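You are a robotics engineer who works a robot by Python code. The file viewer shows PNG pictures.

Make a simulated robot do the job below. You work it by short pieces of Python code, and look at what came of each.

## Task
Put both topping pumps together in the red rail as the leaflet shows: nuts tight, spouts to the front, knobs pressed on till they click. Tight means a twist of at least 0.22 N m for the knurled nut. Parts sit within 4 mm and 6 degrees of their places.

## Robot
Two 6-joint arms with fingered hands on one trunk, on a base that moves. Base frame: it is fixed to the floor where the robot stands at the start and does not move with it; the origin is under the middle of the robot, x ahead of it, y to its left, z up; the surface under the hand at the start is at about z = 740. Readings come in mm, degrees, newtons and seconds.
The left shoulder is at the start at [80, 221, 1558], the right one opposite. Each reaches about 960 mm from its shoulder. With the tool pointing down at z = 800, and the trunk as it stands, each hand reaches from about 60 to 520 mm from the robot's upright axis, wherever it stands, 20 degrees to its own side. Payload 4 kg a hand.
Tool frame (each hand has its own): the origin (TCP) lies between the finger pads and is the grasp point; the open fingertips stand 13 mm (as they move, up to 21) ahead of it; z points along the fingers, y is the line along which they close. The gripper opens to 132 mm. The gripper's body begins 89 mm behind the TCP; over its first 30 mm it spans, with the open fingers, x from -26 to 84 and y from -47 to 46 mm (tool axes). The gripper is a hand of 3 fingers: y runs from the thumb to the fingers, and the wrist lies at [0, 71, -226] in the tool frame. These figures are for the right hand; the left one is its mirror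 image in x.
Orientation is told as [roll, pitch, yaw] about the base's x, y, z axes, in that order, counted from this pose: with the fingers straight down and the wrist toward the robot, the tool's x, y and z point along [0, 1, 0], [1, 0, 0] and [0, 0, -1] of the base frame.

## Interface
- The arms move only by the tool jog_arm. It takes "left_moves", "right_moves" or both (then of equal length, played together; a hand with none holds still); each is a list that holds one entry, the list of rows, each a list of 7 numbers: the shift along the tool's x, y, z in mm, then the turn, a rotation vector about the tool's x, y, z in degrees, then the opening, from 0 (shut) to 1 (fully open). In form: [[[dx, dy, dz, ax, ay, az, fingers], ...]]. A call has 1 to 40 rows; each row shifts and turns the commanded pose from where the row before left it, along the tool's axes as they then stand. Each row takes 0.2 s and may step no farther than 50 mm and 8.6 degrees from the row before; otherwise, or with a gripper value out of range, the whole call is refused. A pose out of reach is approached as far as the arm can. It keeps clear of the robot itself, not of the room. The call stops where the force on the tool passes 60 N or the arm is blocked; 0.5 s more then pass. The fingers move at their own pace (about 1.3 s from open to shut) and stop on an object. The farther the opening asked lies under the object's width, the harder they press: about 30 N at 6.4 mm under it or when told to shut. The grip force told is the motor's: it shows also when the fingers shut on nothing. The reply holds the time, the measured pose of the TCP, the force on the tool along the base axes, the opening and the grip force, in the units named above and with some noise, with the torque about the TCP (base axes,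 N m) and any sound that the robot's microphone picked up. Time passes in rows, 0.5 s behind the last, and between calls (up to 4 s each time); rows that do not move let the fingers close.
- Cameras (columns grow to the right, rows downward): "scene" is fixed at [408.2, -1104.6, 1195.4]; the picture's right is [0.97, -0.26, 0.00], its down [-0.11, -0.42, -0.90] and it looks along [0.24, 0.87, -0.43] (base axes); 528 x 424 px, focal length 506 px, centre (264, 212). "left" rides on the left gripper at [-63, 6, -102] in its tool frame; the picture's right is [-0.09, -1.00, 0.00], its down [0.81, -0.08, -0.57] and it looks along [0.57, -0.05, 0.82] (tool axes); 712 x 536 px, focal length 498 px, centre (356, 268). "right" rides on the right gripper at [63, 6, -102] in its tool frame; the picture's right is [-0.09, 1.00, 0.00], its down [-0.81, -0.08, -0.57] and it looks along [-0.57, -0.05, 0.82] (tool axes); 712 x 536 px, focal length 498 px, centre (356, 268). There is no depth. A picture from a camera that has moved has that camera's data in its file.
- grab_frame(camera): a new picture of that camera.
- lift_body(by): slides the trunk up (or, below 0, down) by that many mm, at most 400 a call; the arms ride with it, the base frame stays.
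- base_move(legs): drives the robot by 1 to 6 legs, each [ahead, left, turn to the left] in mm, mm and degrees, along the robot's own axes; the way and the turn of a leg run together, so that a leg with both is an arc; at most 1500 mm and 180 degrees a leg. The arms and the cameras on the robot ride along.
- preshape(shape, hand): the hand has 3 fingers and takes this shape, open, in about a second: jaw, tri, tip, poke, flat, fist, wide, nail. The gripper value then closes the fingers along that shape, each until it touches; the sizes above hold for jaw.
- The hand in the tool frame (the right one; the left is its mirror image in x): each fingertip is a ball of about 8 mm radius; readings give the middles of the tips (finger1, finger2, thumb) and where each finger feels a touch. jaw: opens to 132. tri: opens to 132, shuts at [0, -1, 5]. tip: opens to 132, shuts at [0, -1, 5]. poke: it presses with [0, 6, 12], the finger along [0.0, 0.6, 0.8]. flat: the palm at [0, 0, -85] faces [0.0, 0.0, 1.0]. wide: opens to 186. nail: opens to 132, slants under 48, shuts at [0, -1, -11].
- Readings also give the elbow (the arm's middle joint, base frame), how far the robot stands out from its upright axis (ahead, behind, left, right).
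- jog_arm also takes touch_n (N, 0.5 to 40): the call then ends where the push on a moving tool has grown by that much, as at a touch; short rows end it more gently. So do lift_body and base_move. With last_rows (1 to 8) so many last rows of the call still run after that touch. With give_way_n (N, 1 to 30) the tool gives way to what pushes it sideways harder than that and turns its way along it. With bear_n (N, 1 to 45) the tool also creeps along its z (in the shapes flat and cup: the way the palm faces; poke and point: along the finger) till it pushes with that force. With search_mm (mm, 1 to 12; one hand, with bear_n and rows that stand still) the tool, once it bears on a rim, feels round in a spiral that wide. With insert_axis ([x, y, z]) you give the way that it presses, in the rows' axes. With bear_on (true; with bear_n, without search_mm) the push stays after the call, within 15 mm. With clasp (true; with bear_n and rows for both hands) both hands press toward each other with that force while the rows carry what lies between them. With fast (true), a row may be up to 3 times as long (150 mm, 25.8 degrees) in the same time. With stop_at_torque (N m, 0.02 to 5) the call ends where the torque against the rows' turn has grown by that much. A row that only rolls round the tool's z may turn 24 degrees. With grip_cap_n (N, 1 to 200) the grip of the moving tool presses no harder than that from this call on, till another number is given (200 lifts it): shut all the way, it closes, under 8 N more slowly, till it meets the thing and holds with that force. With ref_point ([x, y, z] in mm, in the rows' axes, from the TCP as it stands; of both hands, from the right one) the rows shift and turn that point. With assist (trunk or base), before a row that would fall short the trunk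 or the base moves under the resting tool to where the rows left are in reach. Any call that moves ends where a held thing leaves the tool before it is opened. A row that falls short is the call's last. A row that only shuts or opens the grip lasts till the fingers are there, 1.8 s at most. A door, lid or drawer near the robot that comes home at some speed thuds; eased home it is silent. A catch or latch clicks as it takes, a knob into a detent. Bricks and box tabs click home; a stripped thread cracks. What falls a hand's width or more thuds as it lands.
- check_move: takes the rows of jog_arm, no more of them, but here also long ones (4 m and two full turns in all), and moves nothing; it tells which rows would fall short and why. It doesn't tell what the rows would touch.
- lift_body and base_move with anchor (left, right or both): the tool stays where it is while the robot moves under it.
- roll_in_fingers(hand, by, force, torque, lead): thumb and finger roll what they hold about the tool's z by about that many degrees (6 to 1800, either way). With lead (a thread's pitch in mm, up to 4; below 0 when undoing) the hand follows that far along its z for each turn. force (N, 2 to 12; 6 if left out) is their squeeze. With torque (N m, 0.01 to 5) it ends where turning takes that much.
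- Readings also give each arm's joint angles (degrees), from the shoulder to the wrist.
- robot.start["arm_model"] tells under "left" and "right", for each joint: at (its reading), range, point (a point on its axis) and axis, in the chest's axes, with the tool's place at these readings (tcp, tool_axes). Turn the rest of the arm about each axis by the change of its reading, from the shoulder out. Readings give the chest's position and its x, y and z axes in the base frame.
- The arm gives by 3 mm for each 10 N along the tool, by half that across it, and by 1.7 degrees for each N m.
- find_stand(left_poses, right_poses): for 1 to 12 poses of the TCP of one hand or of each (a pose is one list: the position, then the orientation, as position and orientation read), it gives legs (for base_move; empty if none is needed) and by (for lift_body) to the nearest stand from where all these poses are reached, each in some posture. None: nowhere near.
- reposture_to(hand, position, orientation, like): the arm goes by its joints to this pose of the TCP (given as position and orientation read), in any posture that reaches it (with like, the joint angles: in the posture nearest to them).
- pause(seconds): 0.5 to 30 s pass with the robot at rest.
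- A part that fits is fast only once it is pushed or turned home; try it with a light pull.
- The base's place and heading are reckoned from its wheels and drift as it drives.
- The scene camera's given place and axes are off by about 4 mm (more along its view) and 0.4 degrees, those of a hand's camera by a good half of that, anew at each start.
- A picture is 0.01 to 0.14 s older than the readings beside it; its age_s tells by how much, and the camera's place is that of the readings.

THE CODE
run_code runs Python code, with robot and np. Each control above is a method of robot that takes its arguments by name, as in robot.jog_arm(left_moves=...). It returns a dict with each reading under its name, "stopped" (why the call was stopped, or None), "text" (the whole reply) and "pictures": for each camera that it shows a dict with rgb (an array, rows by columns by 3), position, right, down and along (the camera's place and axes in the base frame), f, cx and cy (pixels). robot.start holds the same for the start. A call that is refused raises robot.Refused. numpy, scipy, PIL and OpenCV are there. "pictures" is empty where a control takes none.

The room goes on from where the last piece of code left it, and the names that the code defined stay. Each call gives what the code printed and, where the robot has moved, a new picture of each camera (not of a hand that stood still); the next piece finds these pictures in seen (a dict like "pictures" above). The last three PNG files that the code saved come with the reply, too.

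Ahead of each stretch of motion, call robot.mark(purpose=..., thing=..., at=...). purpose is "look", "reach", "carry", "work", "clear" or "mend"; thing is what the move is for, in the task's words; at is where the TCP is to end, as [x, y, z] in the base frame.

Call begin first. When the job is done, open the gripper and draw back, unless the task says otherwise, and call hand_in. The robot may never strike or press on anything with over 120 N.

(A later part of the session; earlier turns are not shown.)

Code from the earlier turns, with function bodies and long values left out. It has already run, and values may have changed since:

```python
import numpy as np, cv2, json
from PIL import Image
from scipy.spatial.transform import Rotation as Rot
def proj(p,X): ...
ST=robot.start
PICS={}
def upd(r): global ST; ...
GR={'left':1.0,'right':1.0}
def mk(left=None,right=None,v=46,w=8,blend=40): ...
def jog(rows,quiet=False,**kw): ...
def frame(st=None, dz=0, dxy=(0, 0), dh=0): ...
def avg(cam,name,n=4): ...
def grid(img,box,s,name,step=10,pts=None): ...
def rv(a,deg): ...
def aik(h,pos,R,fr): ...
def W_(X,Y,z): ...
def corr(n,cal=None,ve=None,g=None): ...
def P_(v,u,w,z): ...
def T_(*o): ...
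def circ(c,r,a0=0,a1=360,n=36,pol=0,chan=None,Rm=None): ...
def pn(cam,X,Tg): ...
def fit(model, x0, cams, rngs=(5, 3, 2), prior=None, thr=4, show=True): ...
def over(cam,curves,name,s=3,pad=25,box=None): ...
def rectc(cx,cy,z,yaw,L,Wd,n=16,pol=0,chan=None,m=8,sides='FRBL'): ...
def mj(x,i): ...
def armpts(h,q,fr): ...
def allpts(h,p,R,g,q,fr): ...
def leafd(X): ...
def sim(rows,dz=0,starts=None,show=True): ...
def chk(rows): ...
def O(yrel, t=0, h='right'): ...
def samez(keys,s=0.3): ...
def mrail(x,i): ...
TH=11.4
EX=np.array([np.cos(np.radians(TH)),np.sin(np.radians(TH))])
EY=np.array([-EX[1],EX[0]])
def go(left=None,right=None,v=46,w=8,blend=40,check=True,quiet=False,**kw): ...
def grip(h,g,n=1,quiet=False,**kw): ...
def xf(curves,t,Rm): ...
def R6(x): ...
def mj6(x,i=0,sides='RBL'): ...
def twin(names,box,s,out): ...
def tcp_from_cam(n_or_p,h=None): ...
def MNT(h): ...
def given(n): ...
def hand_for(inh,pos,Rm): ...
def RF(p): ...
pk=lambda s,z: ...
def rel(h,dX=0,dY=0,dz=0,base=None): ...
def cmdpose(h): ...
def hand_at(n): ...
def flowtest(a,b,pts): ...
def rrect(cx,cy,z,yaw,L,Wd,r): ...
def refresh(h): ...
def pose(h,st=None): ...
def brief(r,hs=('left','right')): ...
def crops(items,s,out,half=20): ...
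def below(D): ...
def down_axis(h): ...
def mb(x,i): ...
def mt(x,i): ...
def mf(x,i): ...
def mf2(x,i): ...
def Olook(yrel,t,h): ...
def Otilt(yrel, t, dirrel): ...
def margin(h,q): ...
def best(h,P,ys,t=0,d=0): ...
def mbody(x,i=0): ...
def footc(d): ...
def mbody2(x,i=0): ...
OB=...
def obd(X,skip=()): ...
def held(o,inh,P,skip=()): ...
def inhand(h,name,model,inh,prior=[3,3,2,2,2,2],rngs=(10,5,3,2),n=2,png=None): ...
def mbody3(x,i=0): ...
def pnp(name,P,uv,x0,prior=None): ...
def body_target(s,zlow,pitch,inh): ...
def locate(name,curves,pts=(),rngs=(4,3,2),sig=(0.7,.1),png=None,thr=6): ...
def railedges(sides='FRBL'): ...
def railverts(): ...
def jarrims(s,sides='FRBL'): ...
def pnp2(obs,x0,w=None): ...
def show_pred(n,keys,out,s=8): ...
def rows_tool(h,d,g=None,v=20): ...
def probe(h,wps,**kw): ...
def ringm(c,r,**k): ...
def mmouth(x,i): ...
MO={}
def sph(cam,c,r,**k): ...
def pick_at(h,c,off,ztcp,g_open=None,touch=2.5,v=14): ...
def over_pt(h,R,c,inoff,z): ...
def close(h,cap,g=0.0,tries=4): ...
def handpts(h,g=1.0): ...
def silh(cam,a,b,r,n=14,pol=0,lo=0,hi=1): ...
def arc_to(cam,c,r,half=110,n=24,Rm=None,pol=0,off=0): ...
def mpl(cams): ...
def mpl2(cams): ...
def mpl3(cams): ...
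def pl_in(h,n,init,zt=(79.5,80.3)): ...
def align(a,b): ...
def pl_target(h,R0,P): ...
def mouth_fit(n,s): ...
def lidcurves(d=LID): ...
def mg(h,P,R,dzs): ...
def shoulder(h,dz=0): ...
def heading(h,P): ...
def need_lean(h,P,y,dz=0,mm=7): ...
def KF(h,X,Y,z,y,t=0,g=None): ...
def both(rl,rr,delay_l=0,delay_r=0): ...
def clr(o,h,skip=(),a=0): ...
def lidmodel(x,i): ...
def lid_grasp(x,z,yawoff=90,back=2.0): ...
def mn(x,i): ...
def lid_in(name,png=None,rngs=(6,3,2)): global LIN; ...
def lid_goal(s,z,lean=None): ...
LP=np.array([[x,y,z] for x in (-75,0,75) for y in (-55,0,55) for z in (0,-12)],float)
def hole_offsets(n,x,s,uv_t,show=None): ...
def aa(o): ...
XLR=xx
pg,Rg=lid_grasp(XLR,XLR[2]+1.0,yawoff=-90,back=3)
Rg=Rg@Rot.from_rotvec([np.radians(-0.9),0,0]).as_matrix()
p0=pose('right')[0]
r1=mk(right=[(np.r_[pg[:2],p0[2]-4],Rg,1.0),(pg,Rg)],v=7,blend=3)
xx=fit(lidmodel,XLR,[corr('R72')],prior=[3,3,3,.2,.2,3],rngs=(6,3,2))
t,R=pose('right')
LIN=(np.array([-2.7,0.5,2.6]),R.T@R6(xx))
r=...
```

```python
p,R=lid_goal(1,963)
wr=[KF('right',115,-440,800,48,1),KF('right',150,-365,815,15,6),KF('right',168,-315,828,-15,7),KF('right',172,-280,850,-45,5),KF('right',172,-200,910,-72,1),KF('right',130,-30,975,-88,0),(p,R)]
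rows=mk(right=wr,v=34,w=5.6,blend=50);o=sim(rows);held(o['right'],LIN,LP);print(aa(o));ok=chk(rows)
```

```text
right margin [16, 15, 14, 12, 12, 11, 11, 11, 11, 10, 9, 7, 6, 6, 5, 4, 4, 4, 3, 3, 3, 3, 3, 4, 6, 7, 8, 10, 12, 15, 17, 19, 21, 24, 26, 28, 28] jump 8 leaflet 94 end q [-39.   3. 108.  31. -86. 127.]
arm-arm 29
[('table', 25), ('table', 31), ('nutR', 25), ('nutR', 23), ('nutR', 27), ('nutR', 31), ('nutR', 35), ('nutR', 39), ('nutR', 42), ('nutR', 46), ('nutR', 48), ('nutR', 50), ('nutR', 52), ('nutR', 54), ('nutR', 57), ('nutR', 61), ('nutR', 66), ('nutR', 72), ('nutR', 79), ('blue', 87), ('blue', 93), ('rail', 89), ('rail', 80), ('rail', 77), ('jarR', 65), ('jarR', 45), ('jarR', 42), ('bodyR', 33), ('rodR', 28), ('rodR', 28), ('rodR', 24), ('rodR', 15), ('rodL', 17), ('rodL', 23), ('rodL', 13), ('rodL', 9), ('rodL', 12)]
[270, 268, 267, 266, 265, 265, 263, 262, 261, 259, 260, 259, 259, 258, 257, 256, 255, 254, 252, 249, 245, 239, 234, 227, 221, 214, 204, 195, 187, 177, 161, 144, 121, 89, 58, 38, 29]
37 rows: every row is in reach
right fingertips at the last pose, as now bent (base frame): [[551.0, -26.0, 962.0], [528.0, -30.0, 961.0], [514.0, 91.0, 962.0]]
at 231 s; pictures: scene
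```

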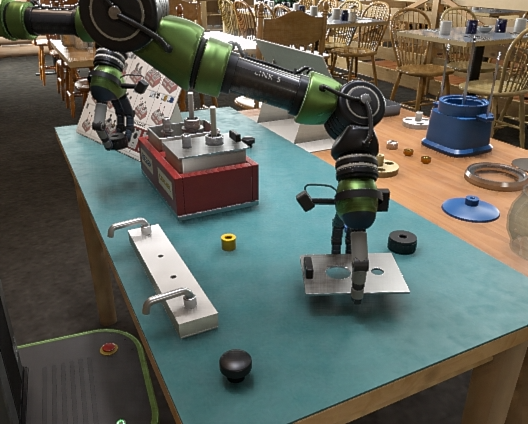

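```python
r=jog(rows);x=lid_in('R74');avg('scene','S17',6)
cam=corr('R74');m=MO[1][:3];tb=m+rv([0,0,1],MO[1][3])@[60.25,0,9]
cv=lidmodel(x,0)+[circ(m,17.6),circ(tb,8.5,n=16),circ(np.r_[m[:2],942],5.9,n=12)]
over(cam,cv,'a.png',2,box=(100,0,640,536));grid(PICS['S17']['rgb'],(110,50,240,180),7,'b.png',20)
```

```text
t 239.6 stopped: None
  right [528.3  31.8 967.5] rail [  6.9  69.5 967.5] [  0.5  -0.9 -77.7] F [0.4, 0.0, -2.4] T [-0.02, 0.0, 0.03] w 104.8 gf 17.8 q [-38, 3, 108, 32, -87, 126]
  > left_touch: [[-8.6, 22.8, 4.8], [8.3, 25.3, 5.3], [-0.2, -23.2, 4.1]]
  > right_touch: [[11.9, 55.2, 5.4], [-10.9, 54.7, 4.9], [-0.1, -55.3, 3.2]]
fit [525.57  30.68 964.1   -0.24   1.16  12.09] n 109 med 0.31
in hand [-3.   0.5  3.3] turned by [-0.3 -1.   0.1]
lid [  4.   68.9 964.1] [-0.2  1.2] 0.6913036398049126
at 240 s; pictures: scene, right, a.png, b.png
```

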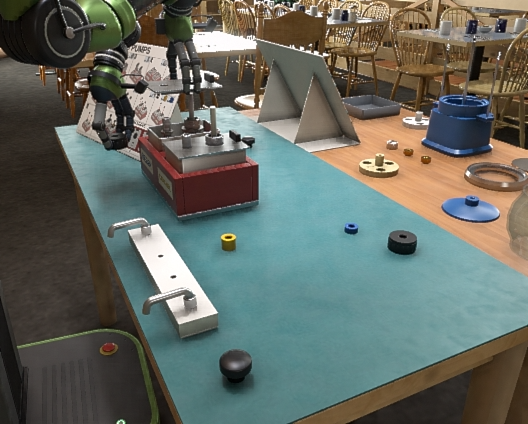

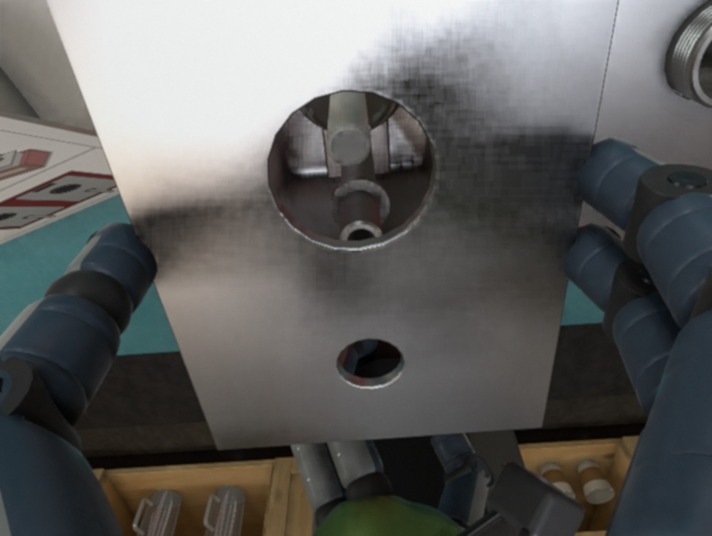

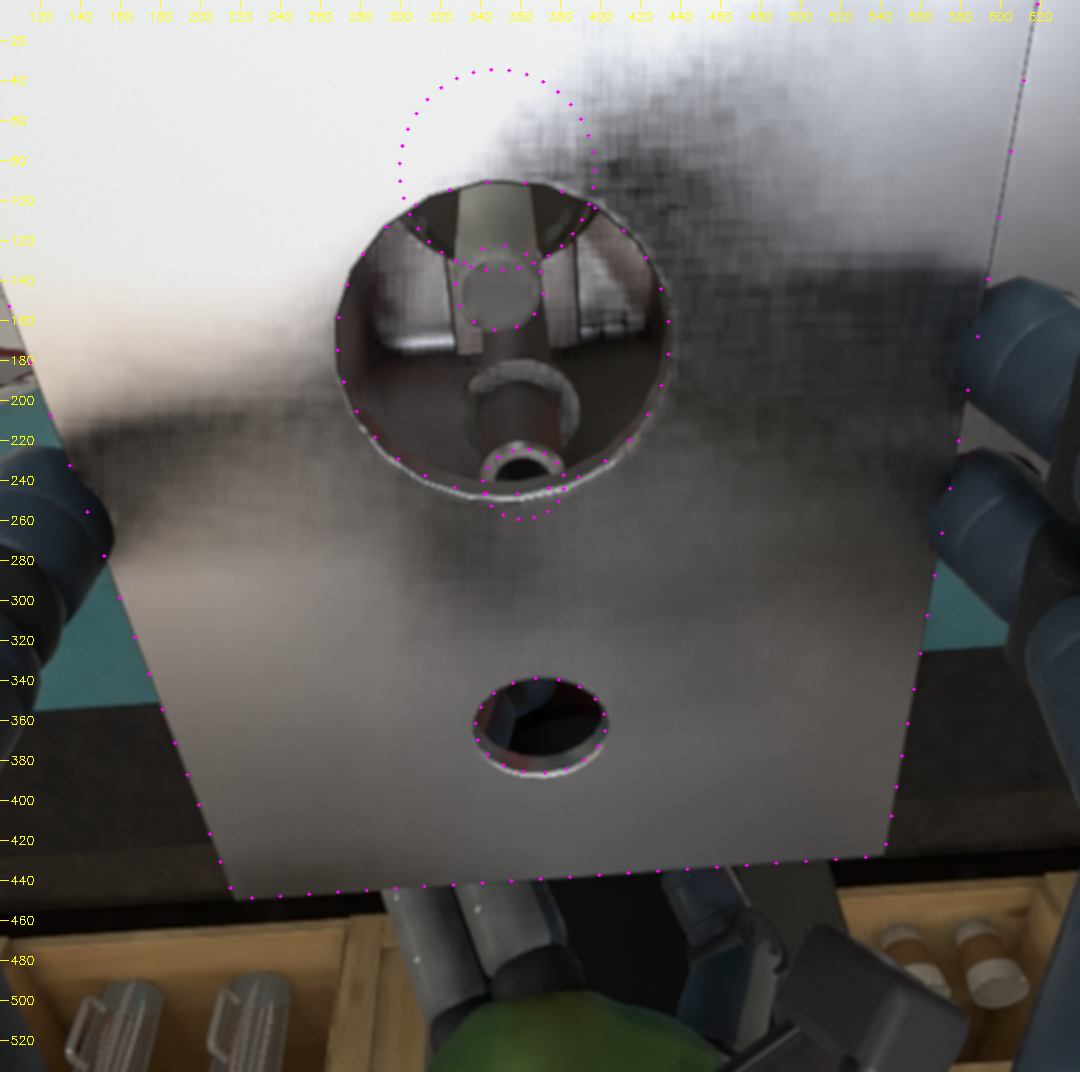

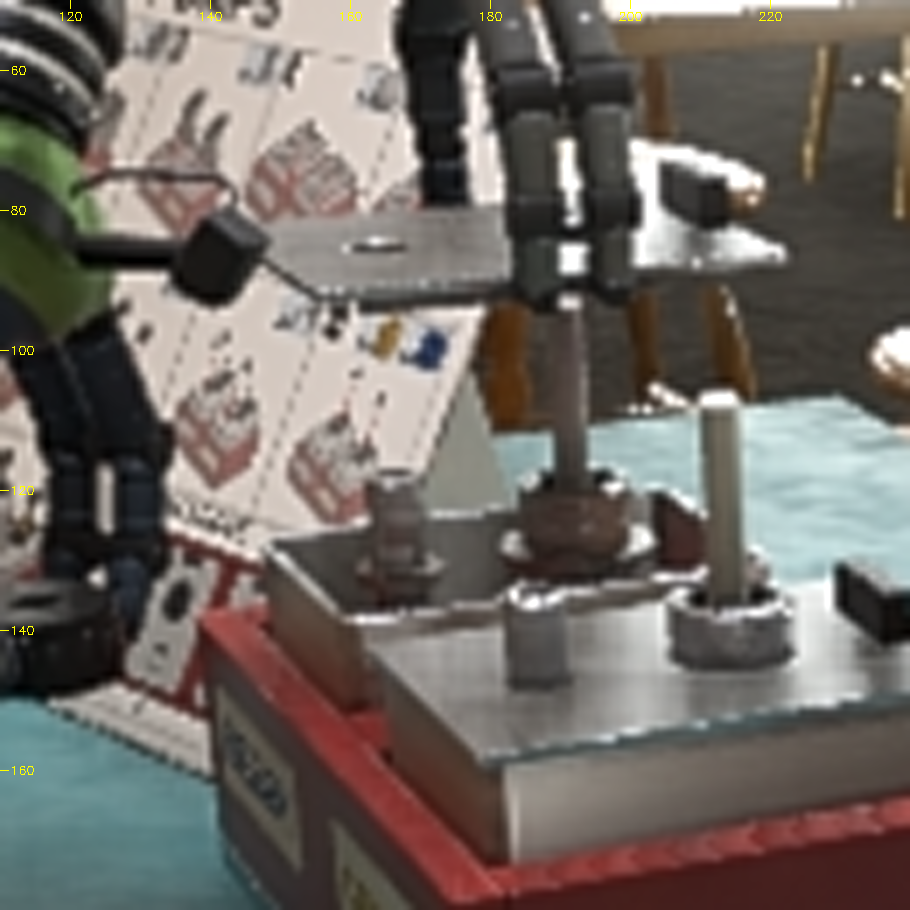

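```python
p,R=lid_goal(1,901.5);p=p+np.r_[0.3*EX+0.4*EY,0]
rows=mk(right=[(p,R)],v=14);r=jog(rows)
x=lid_in('R75')
cam=corr('R75')
cv=lidmodel(x,0)+[circ(m,17.6),circ(m,14.3),circ(tb,8.5,n=16),circ(tb,5.8,n=16)]
g=np.clip((cam['rgb']/255.)**.65*255,0,255).astype(np.uint8);grid(g,(250,70,470,410),3.5,'a.png',20,np.concatenate([proj(cam,c[0]) for c in cv]))
```

```text
t 241.4 stopped: None
  right [526.7  31.6 903.5] rail [  5.3  69.6 903.5] [  1.7  -0.5 -78.3] F [0.8, -0.5, -2.6] T [-0.01, -0.01, 0.06] w 104.8 gf 17.8 q [-38, 0, 100, 32, -77, 121]
  > left_touch: [[-8.4, 22.7, 4.7], [8.7, 25.4, 5.1], [-0.3, -22.8, 4.5]]
  > right_touch: [[12.0, 54.9, 5.7], [-11.2, 55.3, 4.9], [0.0, -54.7, 3.0]]
fit [524.05  30.51 899.95   0.25   0.16  11.61] n 105 med 0.21
in hand [-3.   0.5  3.5] turned by [ 0.1 -0.2 -0. ]
lid [  2.4  69.  899.9] [0.3 0.2] 0.2126888745633213
at 241 s; pictures: scene, right, a.png
```

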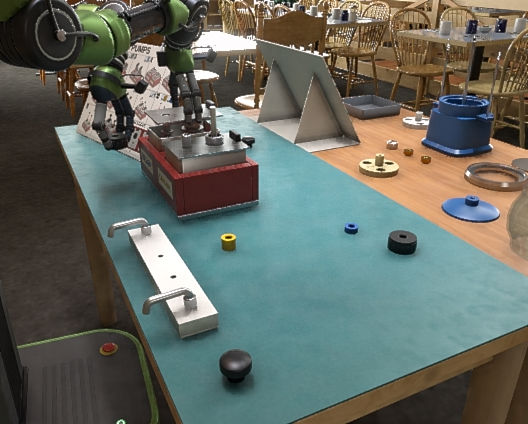

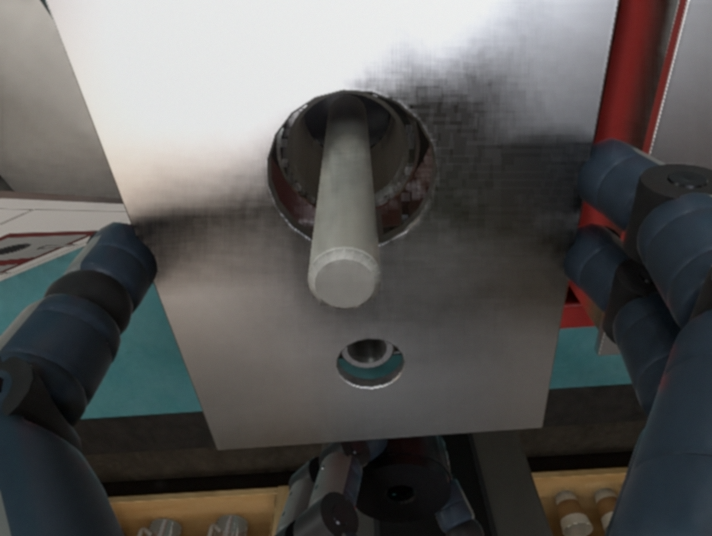

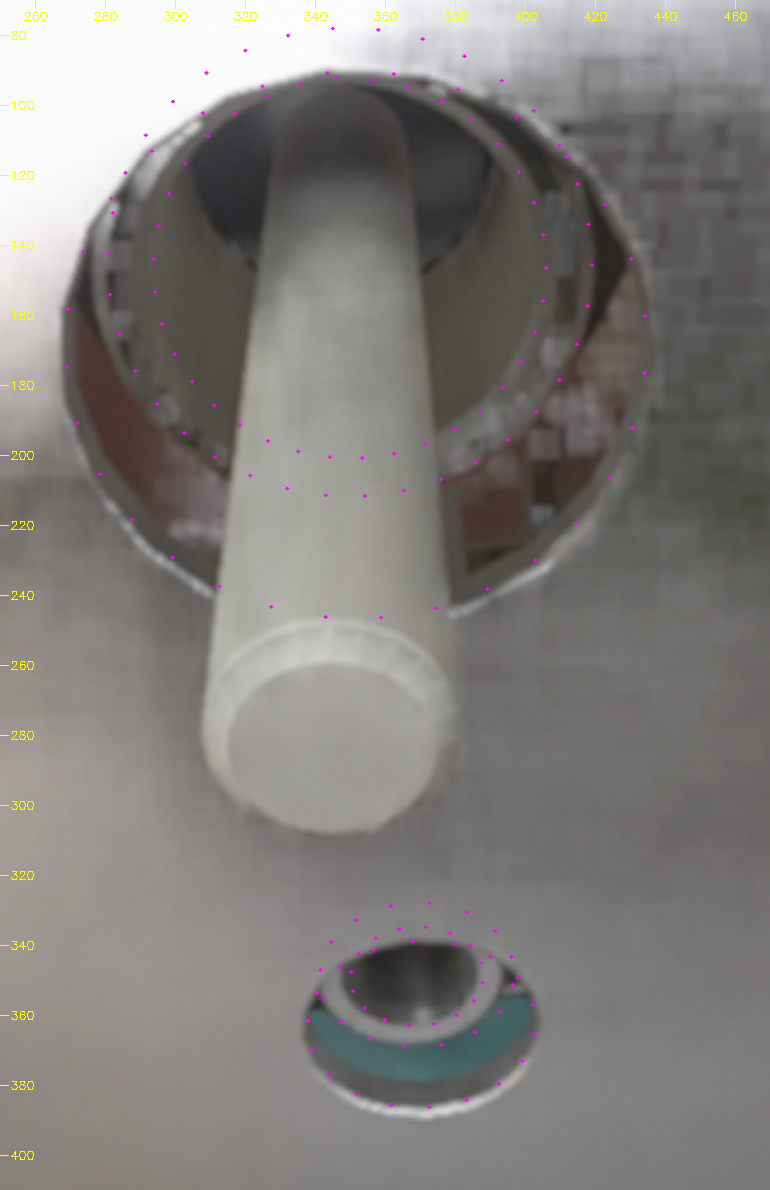

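```python
rows=mk(right=[(rel('right',0.9,0.75,-1.5),None),(rel('right',0.9,0.75,-36),None)],v=5,blend=1)
r=jog(rows,touch_n=3);x=lid_in('R76');avg('scene','S18',6);grid(PICS['S18']['rgb'],(130,70,270,200),7,'b.png',20)
```

```text
t 244.2 stopped: stopped in row 10 (right hand): the force on the tool changed by as much as was asked; the commanded pose now lies on the row's line, as far along as the tool got
  right [527.1  32.3 871.5] rail [  5.7  70.2 871.5] [  1.6  -0.4 -78.2] F [-0.1, -1.0, -1.8] T [0.0, -0.01, 0.02] w 104.8 gf 18.2 q [-38, 1, 94, 33, -72, 118]
  > left_touch: [[-9.4, 23.7, 4.3], [9.3, 25.6, 5.0], [0.1, -23.0, 4.0]]
  > right_touch: [[11.4, 56.6, 6.0], [-10.7, 55.3, 4.6], [-0.3, -54.0, 2.3]]
fit [524.5   30.9  867.96   0.33   0.41  11.74] n 73 med 0.32
in hand [-2.9  0.8  3.5] turned by [ 0.  -0.1 -0. ]
lid [  2.9  69.3 868. ] [0.3 0.4] 0.33665229875830427
at 244 s; pictures: scene, right, b.png
```

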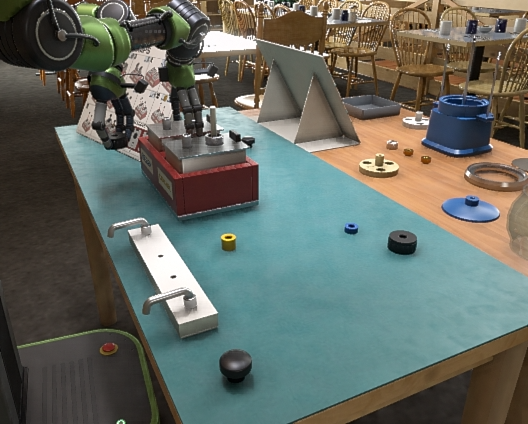

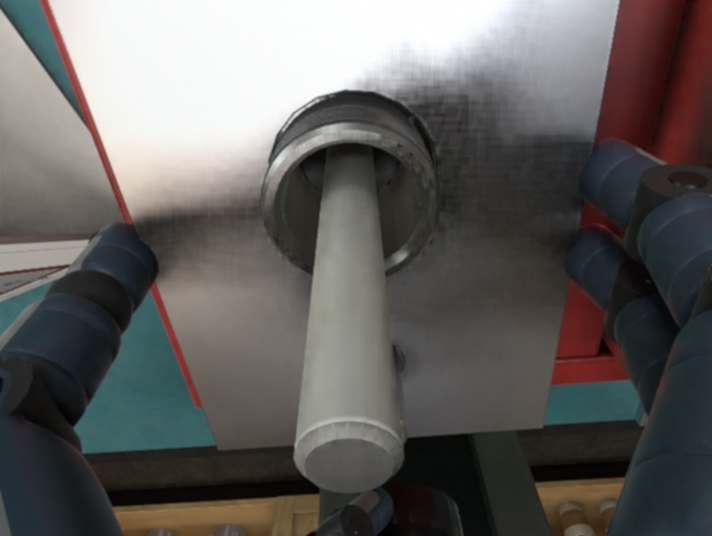

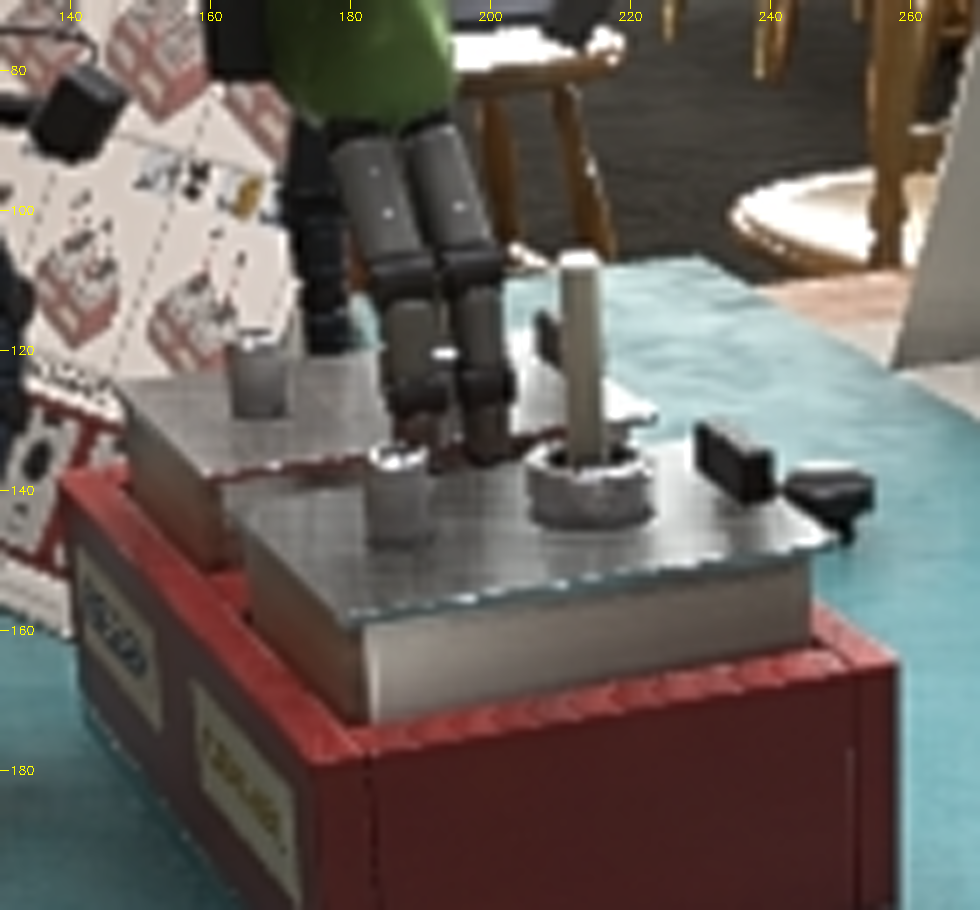

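```python
OB['jarL']=(-75,78,14,125,868);OB['hL']=(62,76,49,90,886)
def mnut(cams,rt=23.7):
    def m(x,i):
        c=cams[i];Rm=R6(x);p=np.array(x[:3]);ax=Rm[:,2]
        return [arc_to(c,p,rt,62,22,Rm,off=180,pol=0),arc_to(c,p,rt,45,16,Rm,pol=0),arc_to(c,p-ax*23.4,25.0,48,16,Rm,pol=0),circ(p-ax*.9,6.75,n=16,Rm=Rm)]
    return m
# calibrate on the nut standing on the table
cam=corr('L35');t,R=hand_at('L35')
def mc(x,i):
    p=np.array(x[:3]);return [arc_to(cam,p,x[3],62,22,off=180),arc_to(cam,p,x[3],45,16),arc_to(cam,p-[0,0,23.4],x[4],48,16),circ(p-[0,0,.9],x[5],n=16)]
x=fit(mc,np.r_[t+R@[0,1.3,-6.2],23.8,25,6.8],[cam],rngs=(5,3,2),prior=[3,3,.2,1,1,1]);print(R.T@(x[:3]-t))
def bright(n,g=.5): return np.clip((PICS[n]['rgb']/255.)**g*255,0,255).astype(np.uint8)
def ov(n,cv,box,s,f,g=.55): 
    c=corr(n);return grid(bright(n,g),box,s,f,20,np.concatenate([proj(c,k[0]) for k in cv]) if cv else None)
ov('L35',mc(x,0),(235,100,485,345),4,'a.png')
```

```text
fit [369.94  -9.74 763.46  24.01  25.19   6.84] n 63 med 0.14
[ 1.1  1.5 -6.2]
at 244 s; pictures: a.png
```

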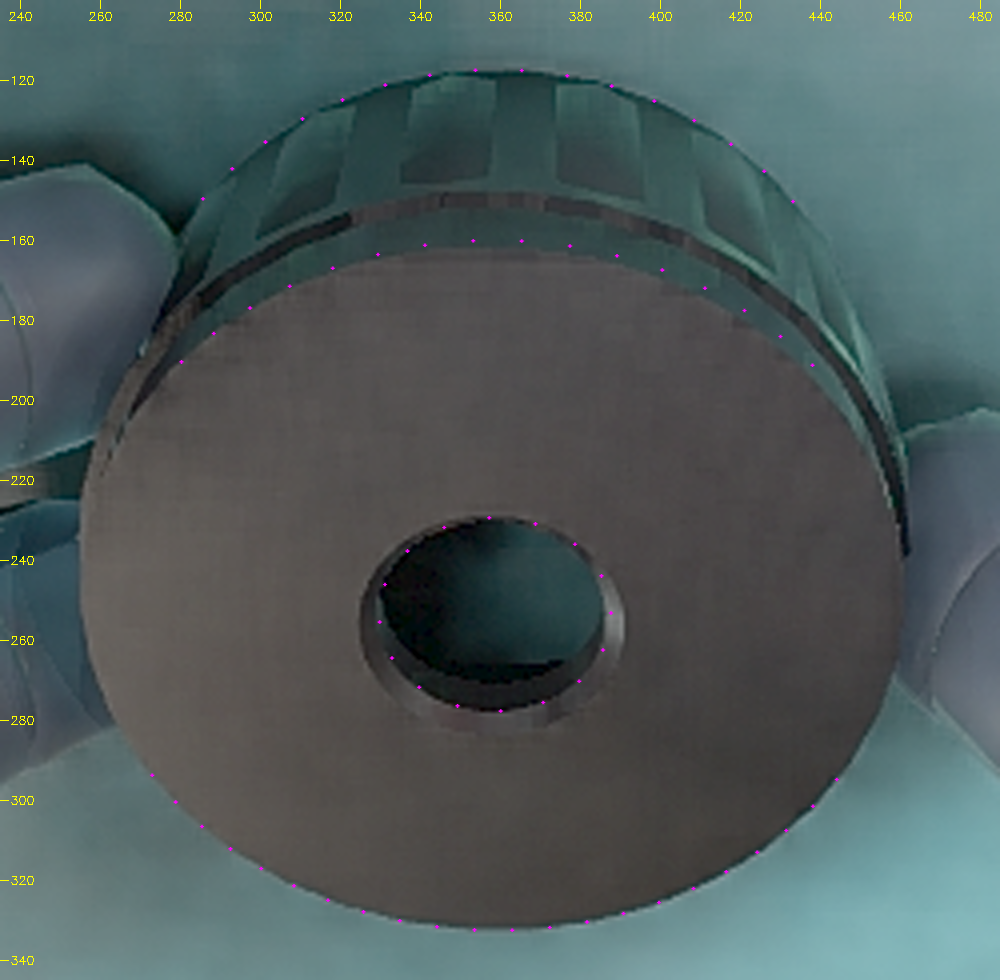

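```python
def mnut(cams,rt=23.85):
    def m(x,i):
        c=cams[i];Rm=R6(x);p=np.array(x[:3]);ax=Rm[:,2]
        return [arc_to(c,p,rt,62,22,Rm,off=180),arc_to(c,p,rt,45,16,Rm),arc_to(c,p-ax*23.4,25.15,48,16,Rm),circ(p-ax*.9,6.8,n=16,Rm=Rm)]
    return m
NIN={'left':(np.array([1.2,1.2,-6.2]),np.diag([1.,-1,-1]))}
def nut_in(h,name,png=None,rngs=(4,2.5,2),prior=[2,2,1,2,2,.01],new=True):
    if new: avg(h,name,4)
    t,R=hand_at(name);cam=corr(name);m=mnut([cam]);ax=R@NIN[h][1][:,2]
    x=fit(m,np.r_[t+R@NIN[h][0],-np.degrees(ax[1]),np.degrees(ax[0]),0],[cam],rngs=rngs,prior=prior,thr=2.5)
    ax=R.T@R6(x)[:,2];NIN[h]=(R.T@(x[:3]-t),align(np.array([0,0,-1.]),ax)@np.diag([1.,-1,-1]));print('nut in hand',NIN[h][0],'axis',(ax*57.3).round(1),'at',RF(x[:3]),'tilt',x[3:5].round(1))
    if png: ov(name,m(x,0),(235,100,485,345),4,png)
    return x
x=nut_in('left','L37','a.png')
def camfor(h,p,R):
    s=1 if h=='right' else -1;a=np.array([-.571*s,-.0523,.819]);r_=np.array([-.0915,.9958*s,0]);d=np.cross(a,r_)
    return dict(position=p+R@[63*s,6,-102],right=R@r_,down=R@d,along=R@a,f=498,cx=356,cy=268)
for (X,Y,z,y,t) in [(90,-100,985,-130,10),(110,-90,975,-130,15),(120,-70,960,-125,20),(140,-60,950,-125,20),(150,-80,930,-130,25)]:
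    p=W_(X,Y,z);R=Olook(y,t,'right');c=camfor('right',p,R);q=aik('right',p,R,frame())
    out=[]
    for yl in (70,115,140):
        oo=sim({'right':[[0,0,0,0,0,0,1.]],'left':[[0,0,0,0,0,0,.35]]},starts={'right':(p,R),'left':(W_(23,70,890),O(yl))},show=False);out.append(aa(oo)[0])
    print((X,Y,z,y,t),proj(c,[W_(23,70,z_) for z_ in (965,942,885,868)]).round().tolist(),round(margin('right',q)),obd(oo['right'][0][3]),out)
```

```text
fit [372.29  -8.3  870.76  -0.04   0.43   0.  ] n 70 med 0.14
nut in hand [ 0.9  1.  -6.6] axis [ -0.2   0.5 -57.3] at [-154.    61.   870.8] tilt [-0.   0.4]
(90, -100, 985, -130, 10) [[212.0, 463.0], [220.0, 421.0], [236.0, 336.0], [240.0, 315.0]] 28 ('rodR', 67) [80, 98, 94]
(110, -90, 975, -130, 15) [[256.0, 458.0], [261.0, 416.0], [270.0, 329.0], [272.0, 306.0]] 28 ('rodR', 57) [85, 107, 99]
(120, -70, 960, -125, 20) [[266.0, 453.0], [269.0, 408.0], [276.0, 314.0], [278.0, 290.0]] 27 ('rodR', 45) [76, 100, 89]
(140, -60, 950, -125, 20) [[308.0, 477.0], [309.0, 431.0], [311.0, 335.0], [312.0, 311.0]] 30 ('rodR', 52) [89, 117, 101]
(150, -80, 930, -130, 25) [[327.0, 493.0], [326.0, 448.0], [326.0, 353.0], [325.0, 328.0]] 32 ('hR', 51) [121, 133, 121]
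at 244 s; pictures: a.png
```

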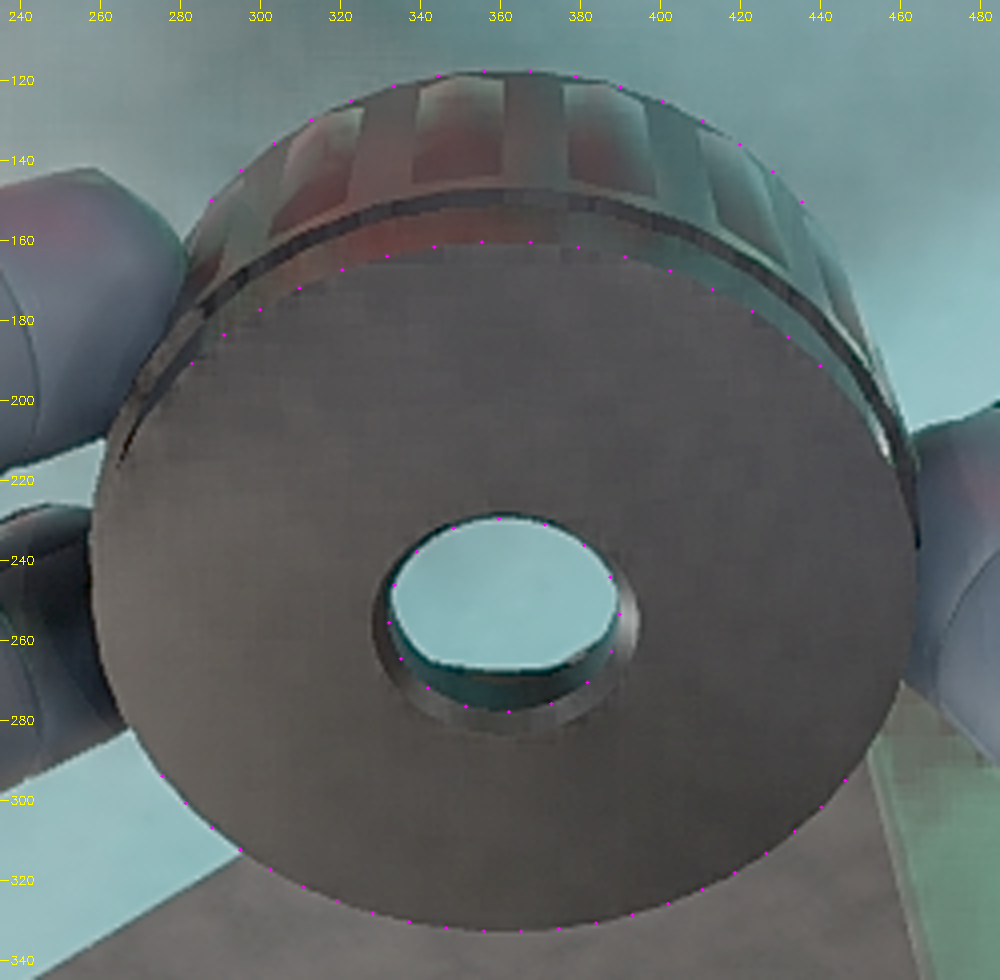

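```python
cams=[corr(n) for n in ('R74','R75','R76')]
def mrt(x,i): return [arc_to(cams[i],np.array(x[:3]),x[3],75,16,off=180,pol=0),arc_to(cams[i],np.array(x[:3]),x[3],60,12,pol=0)]
x0=T_(('R75',(345,283)),('R76',(348,465)))[0];print(RF(x0))
xr=fit(mrt,np.r_[x0,4.9],cams,rngs=(4,2,2),thr=2);print(RF(xr[:3]));ROD={1:xr[:3]}
def nut_goal(h,c,ztop,yaw):
    R0=O(yaw);R=align(R0@NIN[h][1][:,2],np.array([0,0,1.]))@R0
    return np.r_[c[:2],ztop]-R@NIN[h][0],R
p1,R1=nut_goal('left',ROD[1],977,115);p2,_=nut_goal('left',ROD[1],953,115)
OBS_R=(W_(125,-75,955),Olook(-128,20,'right'))
GR['right']=.9
rr=mk(right=[(rel('right',dz=50),None),(rel('right',dz=98),O(-92)),(W_(85,-20,975),Olook(-112,10,'right')),OBS_R],v=40,blend=[20,22,40]);GR['right']=.7
rr={'right':[[0,0,0,0,0,0,.86],[0,0,0,0,0,0,.9]]+rr['right']}
rl=mk(left=[(rel('left',dX=10,dz=70),O(62)),(W_(-80,75,972),O(92)),(p1,R1),(p2,R1)],v=30,w=6.5,blend=[50,50,12])
rows=both(rl,rr,delay_l=5);o=sim(rows);print(aa(o));print([obd(x[3]) for x in o['right']]);print([obd(x[3]) for x in o['left']])
NP=np.array([[25*np.cos(a),25*np.sin(a),z] for a in np.arange(0,6.28,.52) for z in (0,-23.4)]);held(o['left'],NIN['left'],NP);chk(rows)
```

```text
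[ 23.7  70.2 944.5]
fit [544.45  35.83 944.67   4.66] n 70 med 0.32
[ 23.5  70.2 944.7]
left margin [20, 20, 20, 20, 20, 20, 20, 19, 18, 16, 15, 15, 15, 17, 20, 23, 25, 27] jump 6 leaflet 104 end q [-14. -13. 120.  27. -78. 136.]
right margin [42, 42, 40, 36, 31, 28, 27, 26, 26, 27, 28, 28, 28, 28, 28, 28, 28, 28] jump 6 leaflet 53 end q [ -9.  14.  90.  41. -86. 142.]
arm-arm 21
[34, 34, 28, 21, 27, 61, 104, 128, 145, 155, 163, 168, 167, 161, 143, 121, 109, 107]
[('jarL', 0), ('jarL', 2), ('jarL', 10), ('bodyL', 36), ('rodL', 48), ('rodL', 33), ('rodR', 19), ('rodR', 18), ('rodR', 22), ('rodR', 32), ('rodR', 41), ('rodR', 46), ('rodR', 46), ('rodR', 46), ('rodR', 46), ('rodR', 46), ('rodR', 46), ('rodR', 46)]
[('jarL', 38), ('jarL', 38), ('jarL', 38), ('jarL', 38), ('jarL', 38), ('jarL', 42), ('jarL', 49), ('jarL', 61), ('bodyL', 61), ('bodyL', 60), ('bodyL', 58), ('bodyL', 58), ('bodyL', 58), ('rodL', 44), ('rodL', 21), ('rodL', 15), ('rodL', 3), ('rodL', 0)]
[('rail', 43), ('rail', 43), ('rail', 43), ('rail', 43), ('rail', 43), ('rail', 47), ('jarL', 52), ('jarL', 58), ('bodyL', 60), ('bodyL', 56), ('bodyL', 53), ('bodyL', 52), ('bodyL', 55), ('rodL', 31), ('rodL', 11), ('rodL', 11), ('rodL', 9), ('rodL', 9)]
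18 rows: every row is in reach
left fingertips at the last pose, as now bent (base frame): [[538.0, 67.0, 942.0], [518.0, 52.0, 942.0], [562.0, 13.0, 942.0]]
right fingertips at the last pose, as now bent (base frame): [[653.0, -144.0, 946.0], [634.0, -134.0, 955.0], [698.0, -31.0, 952.0]]
at 244 s; pictures: scene
```

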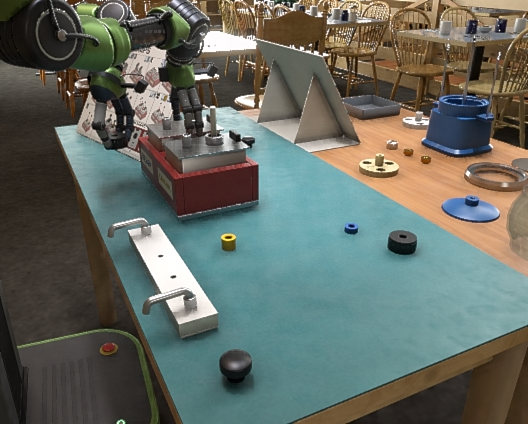

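```python
OB['rodL']=(12,34,58,81,946);OB['rodR']=(12,34,-83,-60,946)
p1,R1=nut_goal('left',ROD[1],980,115)
rl=mk(left=[(rel('left',dX=10,dz=70),O(62)),(W_(-80,75,975),O(92)),(p1,R1)],v=30,w=6.5,blend=[50,50])
d=R1.T@np.array([0,0,-1.]);rl['left']+=[[*(d*k),0,0,0,GR['left']] for k in (7,11,6)]
rows=both(rl,rr,delay_l=5)
robot.mark(purpose='carry',thing='knurled nut',at=[float(v) for v in np.r_[ROD[1][:2],890]])
if chk(rows): r=jog(rows)
x=nut_in('left','L38');avg('right','R77',4)
ov('L38',[circ(ROD[1],4.7,n=16)],(300,200,420,310),8,'a.png');ov('R77',[circ(ROD[1],5.9,n=16),circ(x[:3],23.85),circ(x[:3]-[0,0,23.4],25.1),circ(MO[1][:3],17.6)],(150,220,450,500),3.5,'b.png',.7)
```

```text
21 rows: every row is in reach
left fingertips at the last pose, as now bent (base frame): [[538.0, 67.0, 945.0], [519.0, 52.0, 945.0], [563.0, 13.0, 946.0]]
right fingertips at the last pose, as now bent (base frame): [[653.0, -144.0, 946.0], [634.0, -134.0, 955.0], [698.0, -31.0, 952.0]]
t 250.0 stopped: None
  left [544.5  35.  949.6] rail [ 23.3  69.3 949.6] [ -0.1  -0.3 126.4] F [0.4, -0.5, 0.0] T [-0.03, -0.01, -0.03] w 43.4 gf 15.2 q [-14, -13, 120, 28, -78, 136]
  right [673.2 -86.7 955.8] rail [125.4 -75.4 955.8] [ -19.9   -0.3 -116.6] F [-0.1, 0.3, -1.0] T [-0.01, 0.04, -0.01] w 118.5 gf 0.1 q [-9, 13, 90, 40, -86, 143]
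  > left_touch: [[-8.7, 23.3, 5.3], [8.7, 24.8, 5.8], [-0.2, -23.4, 4.5]]
fit [543.18  35.18 956.08  -0.19   0.23   0.  ] n 71 med 0.13
nut in hand [ 0.9  1.  -6.5] axis [ -0.4   0.3 -57.3] at [ 22.1  69.8 956.1] tilt [-0.2  0.2]
at 250 s; pictures: scene, right, left, a.png, b.png
```

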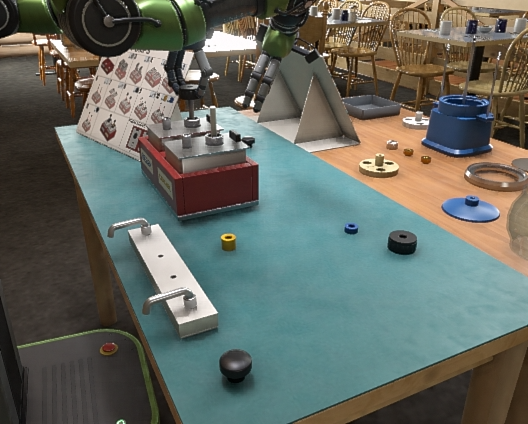

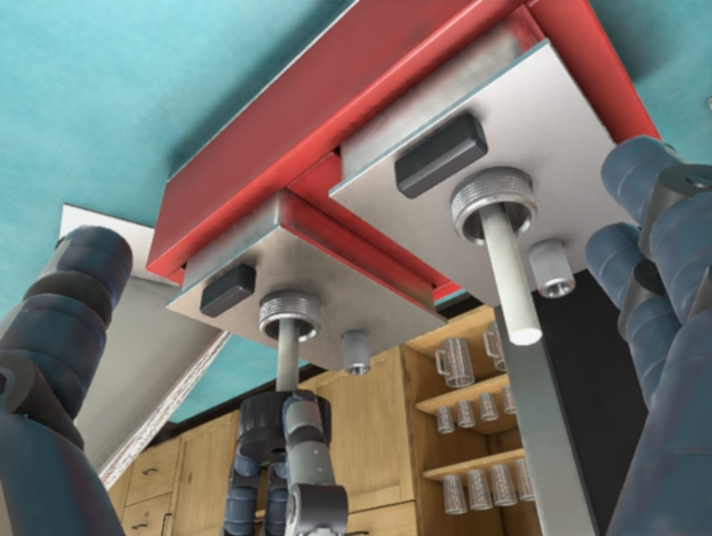

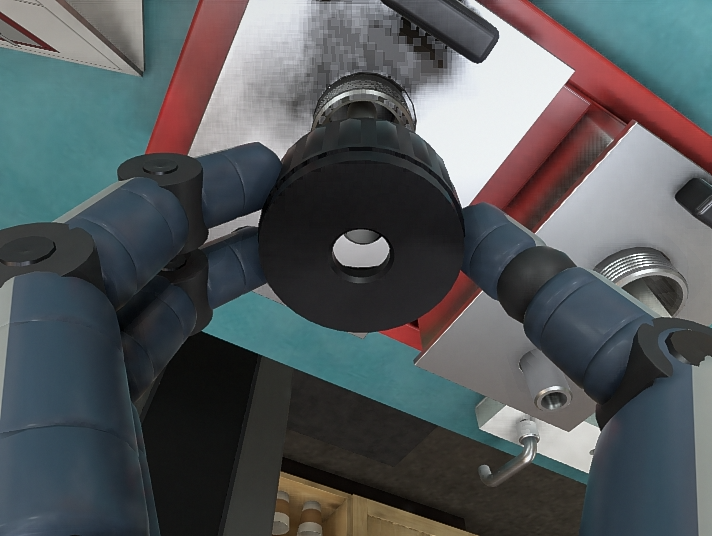

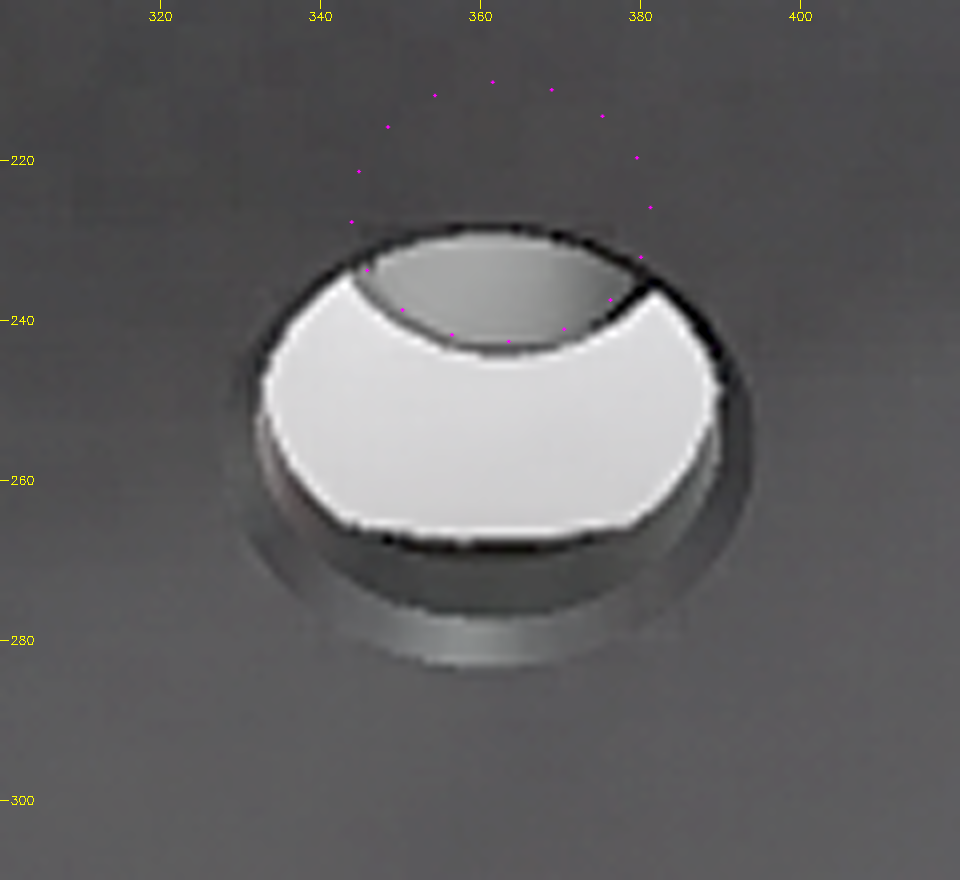

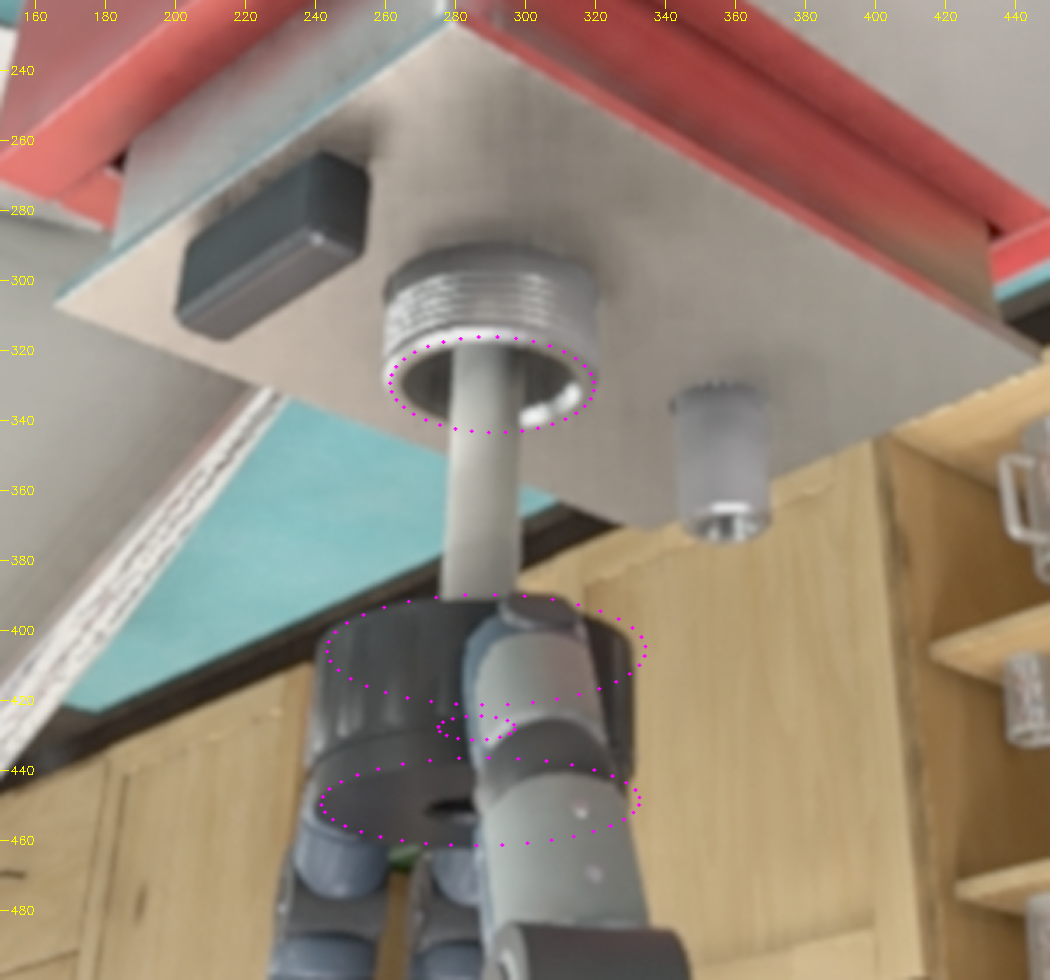

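```python
rows=mk(left=[(rel('left',0.2,-0.1,-64),None)],v=5)
r=jog(rows,touch_n=2.5);x=nut_in('left','L39');avg('right','R78',4)
ov('R78',[circ(x[:3],23.85),circ(x[:3]-[0,0,23.4],25.1)],(200,250,400,450),5,'b.png',.7)
```

```text
t 253.5 stopped: stopped in row 15 (left hand): the force on the tool changed by as much as was asked; the commanded pose now lies on the row's line, as far along as the tool got
  left [546.9  34.  891.5] rail [ 25.5  67.9 891.5] [ -0.1  -0.3 126.5] F [-1.2, -0.4, -1.5] T [0.01, 0.02, -0.02] w 43.5 gf 15.4 q [-14, -14, 111, 29, -69, 131]
  > left_touch: [[-9.4, 22.4, 5.4], [9.3, 24.9, 3.6], [-0.3, -23.3, 4.3]]
fit [545.61  34.22 898.14  -0.04   0.35   0.  ] n 61 med 0.14
nut in hand [ 0.9  1.  -6.6] axis [ -0.4   0.1 -57.3] at [ 24.3  68.4 898.1] tilt [-0.   0.3]
at 254 s; pictures: scene, left, b.png
```

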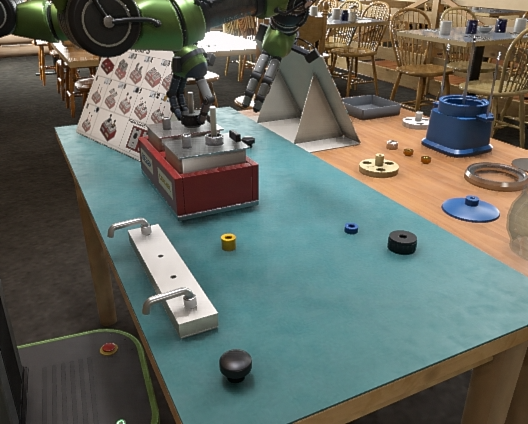

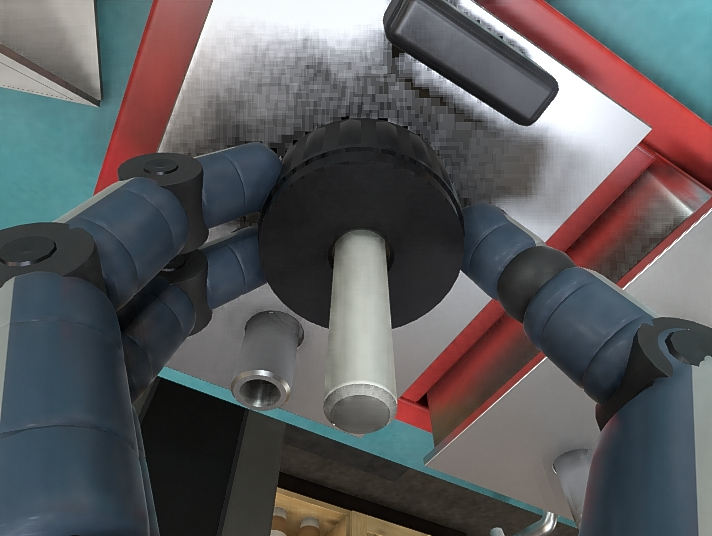

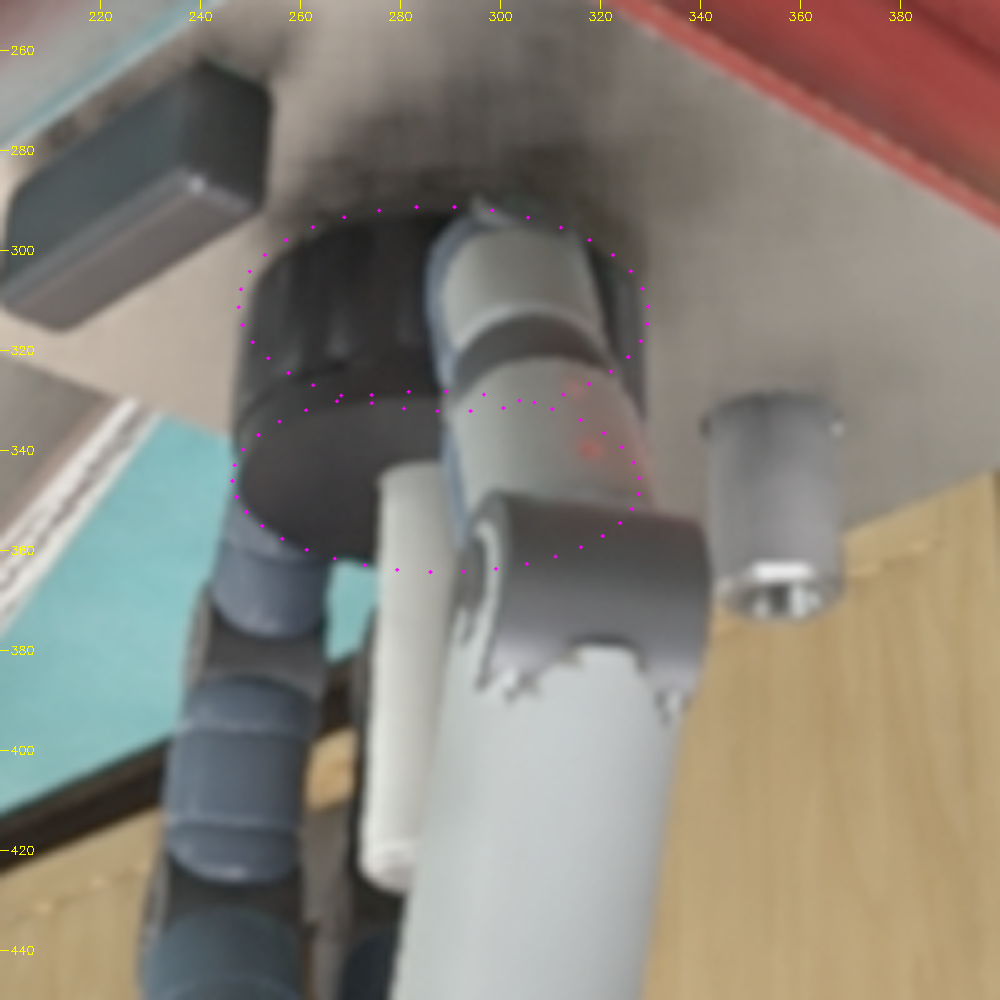

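```python
robot.mark(purpose='work',thing='knurled nut',at=[float(v) for v in rel('left',dz=-7)])
r=upd(robot.roll_in_fingers(hand='left',by=360,force=10,torque=0.33,lead=2.0));brief(r,['left']);print(r['text'][-500:]);print(r['left_fingertips'])
avg('left','L40',4);avg('right','R79',4)
a=ov('R78',None,(200,250,400,450),4,None,.7);b=ov('R79',None,(200,250,400,450),4,None,.7);Image.fromarray(np.concatenate([a,b],1)).save('b.png')
```

```text
t 304.1 stopped: None
  left [542.5  38.2 894.3] rail [ 22.   72.9 894.3] [ -1.   -1.  126.5] F [-0.7, 0.7, -0.6] T [0.01, 0.0, 0.02] w 55.3 gf 0.1 q [-15, -14, 112, 28, -69, 131]
  > fingers rolled: 360.0
  > strokes: 7
force: 0.0
right_shape: tri
right_fingertips: [[12.2, 67.9, 6.2], [-12.0, 66.7, 5.8], [-0.2, -67.6, 4.7]]
right_joint angles: [-9.4, 13.4, 0.0, 90.6, 40.4, -86.3, 142.7]
right_elbow: [361.0, -276.4, 1127.3]
trunk travel left (down, up): [-739.0, 101.0]
robot x, y, heading: [141.2, -98.7, 5.9]
stands out: [637.0, 289.0, 308.0, 303.0]
chest position: [164.0, -96.9, 1487.8]
chest axes: [[0.9943, 0.1053, -0.0152], [-0.1053, 0.9944, -0.0001], [0.0151, 0.0017, 0.9999]]
fingers rolled: 360.0
strokes: 7
[[-13.1, 34.9, 5.1], [12.1, 35.0, 4.7], [0.1, -36.5, 4.7]]
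at 304 s; pictures: scene, left, b.png
```

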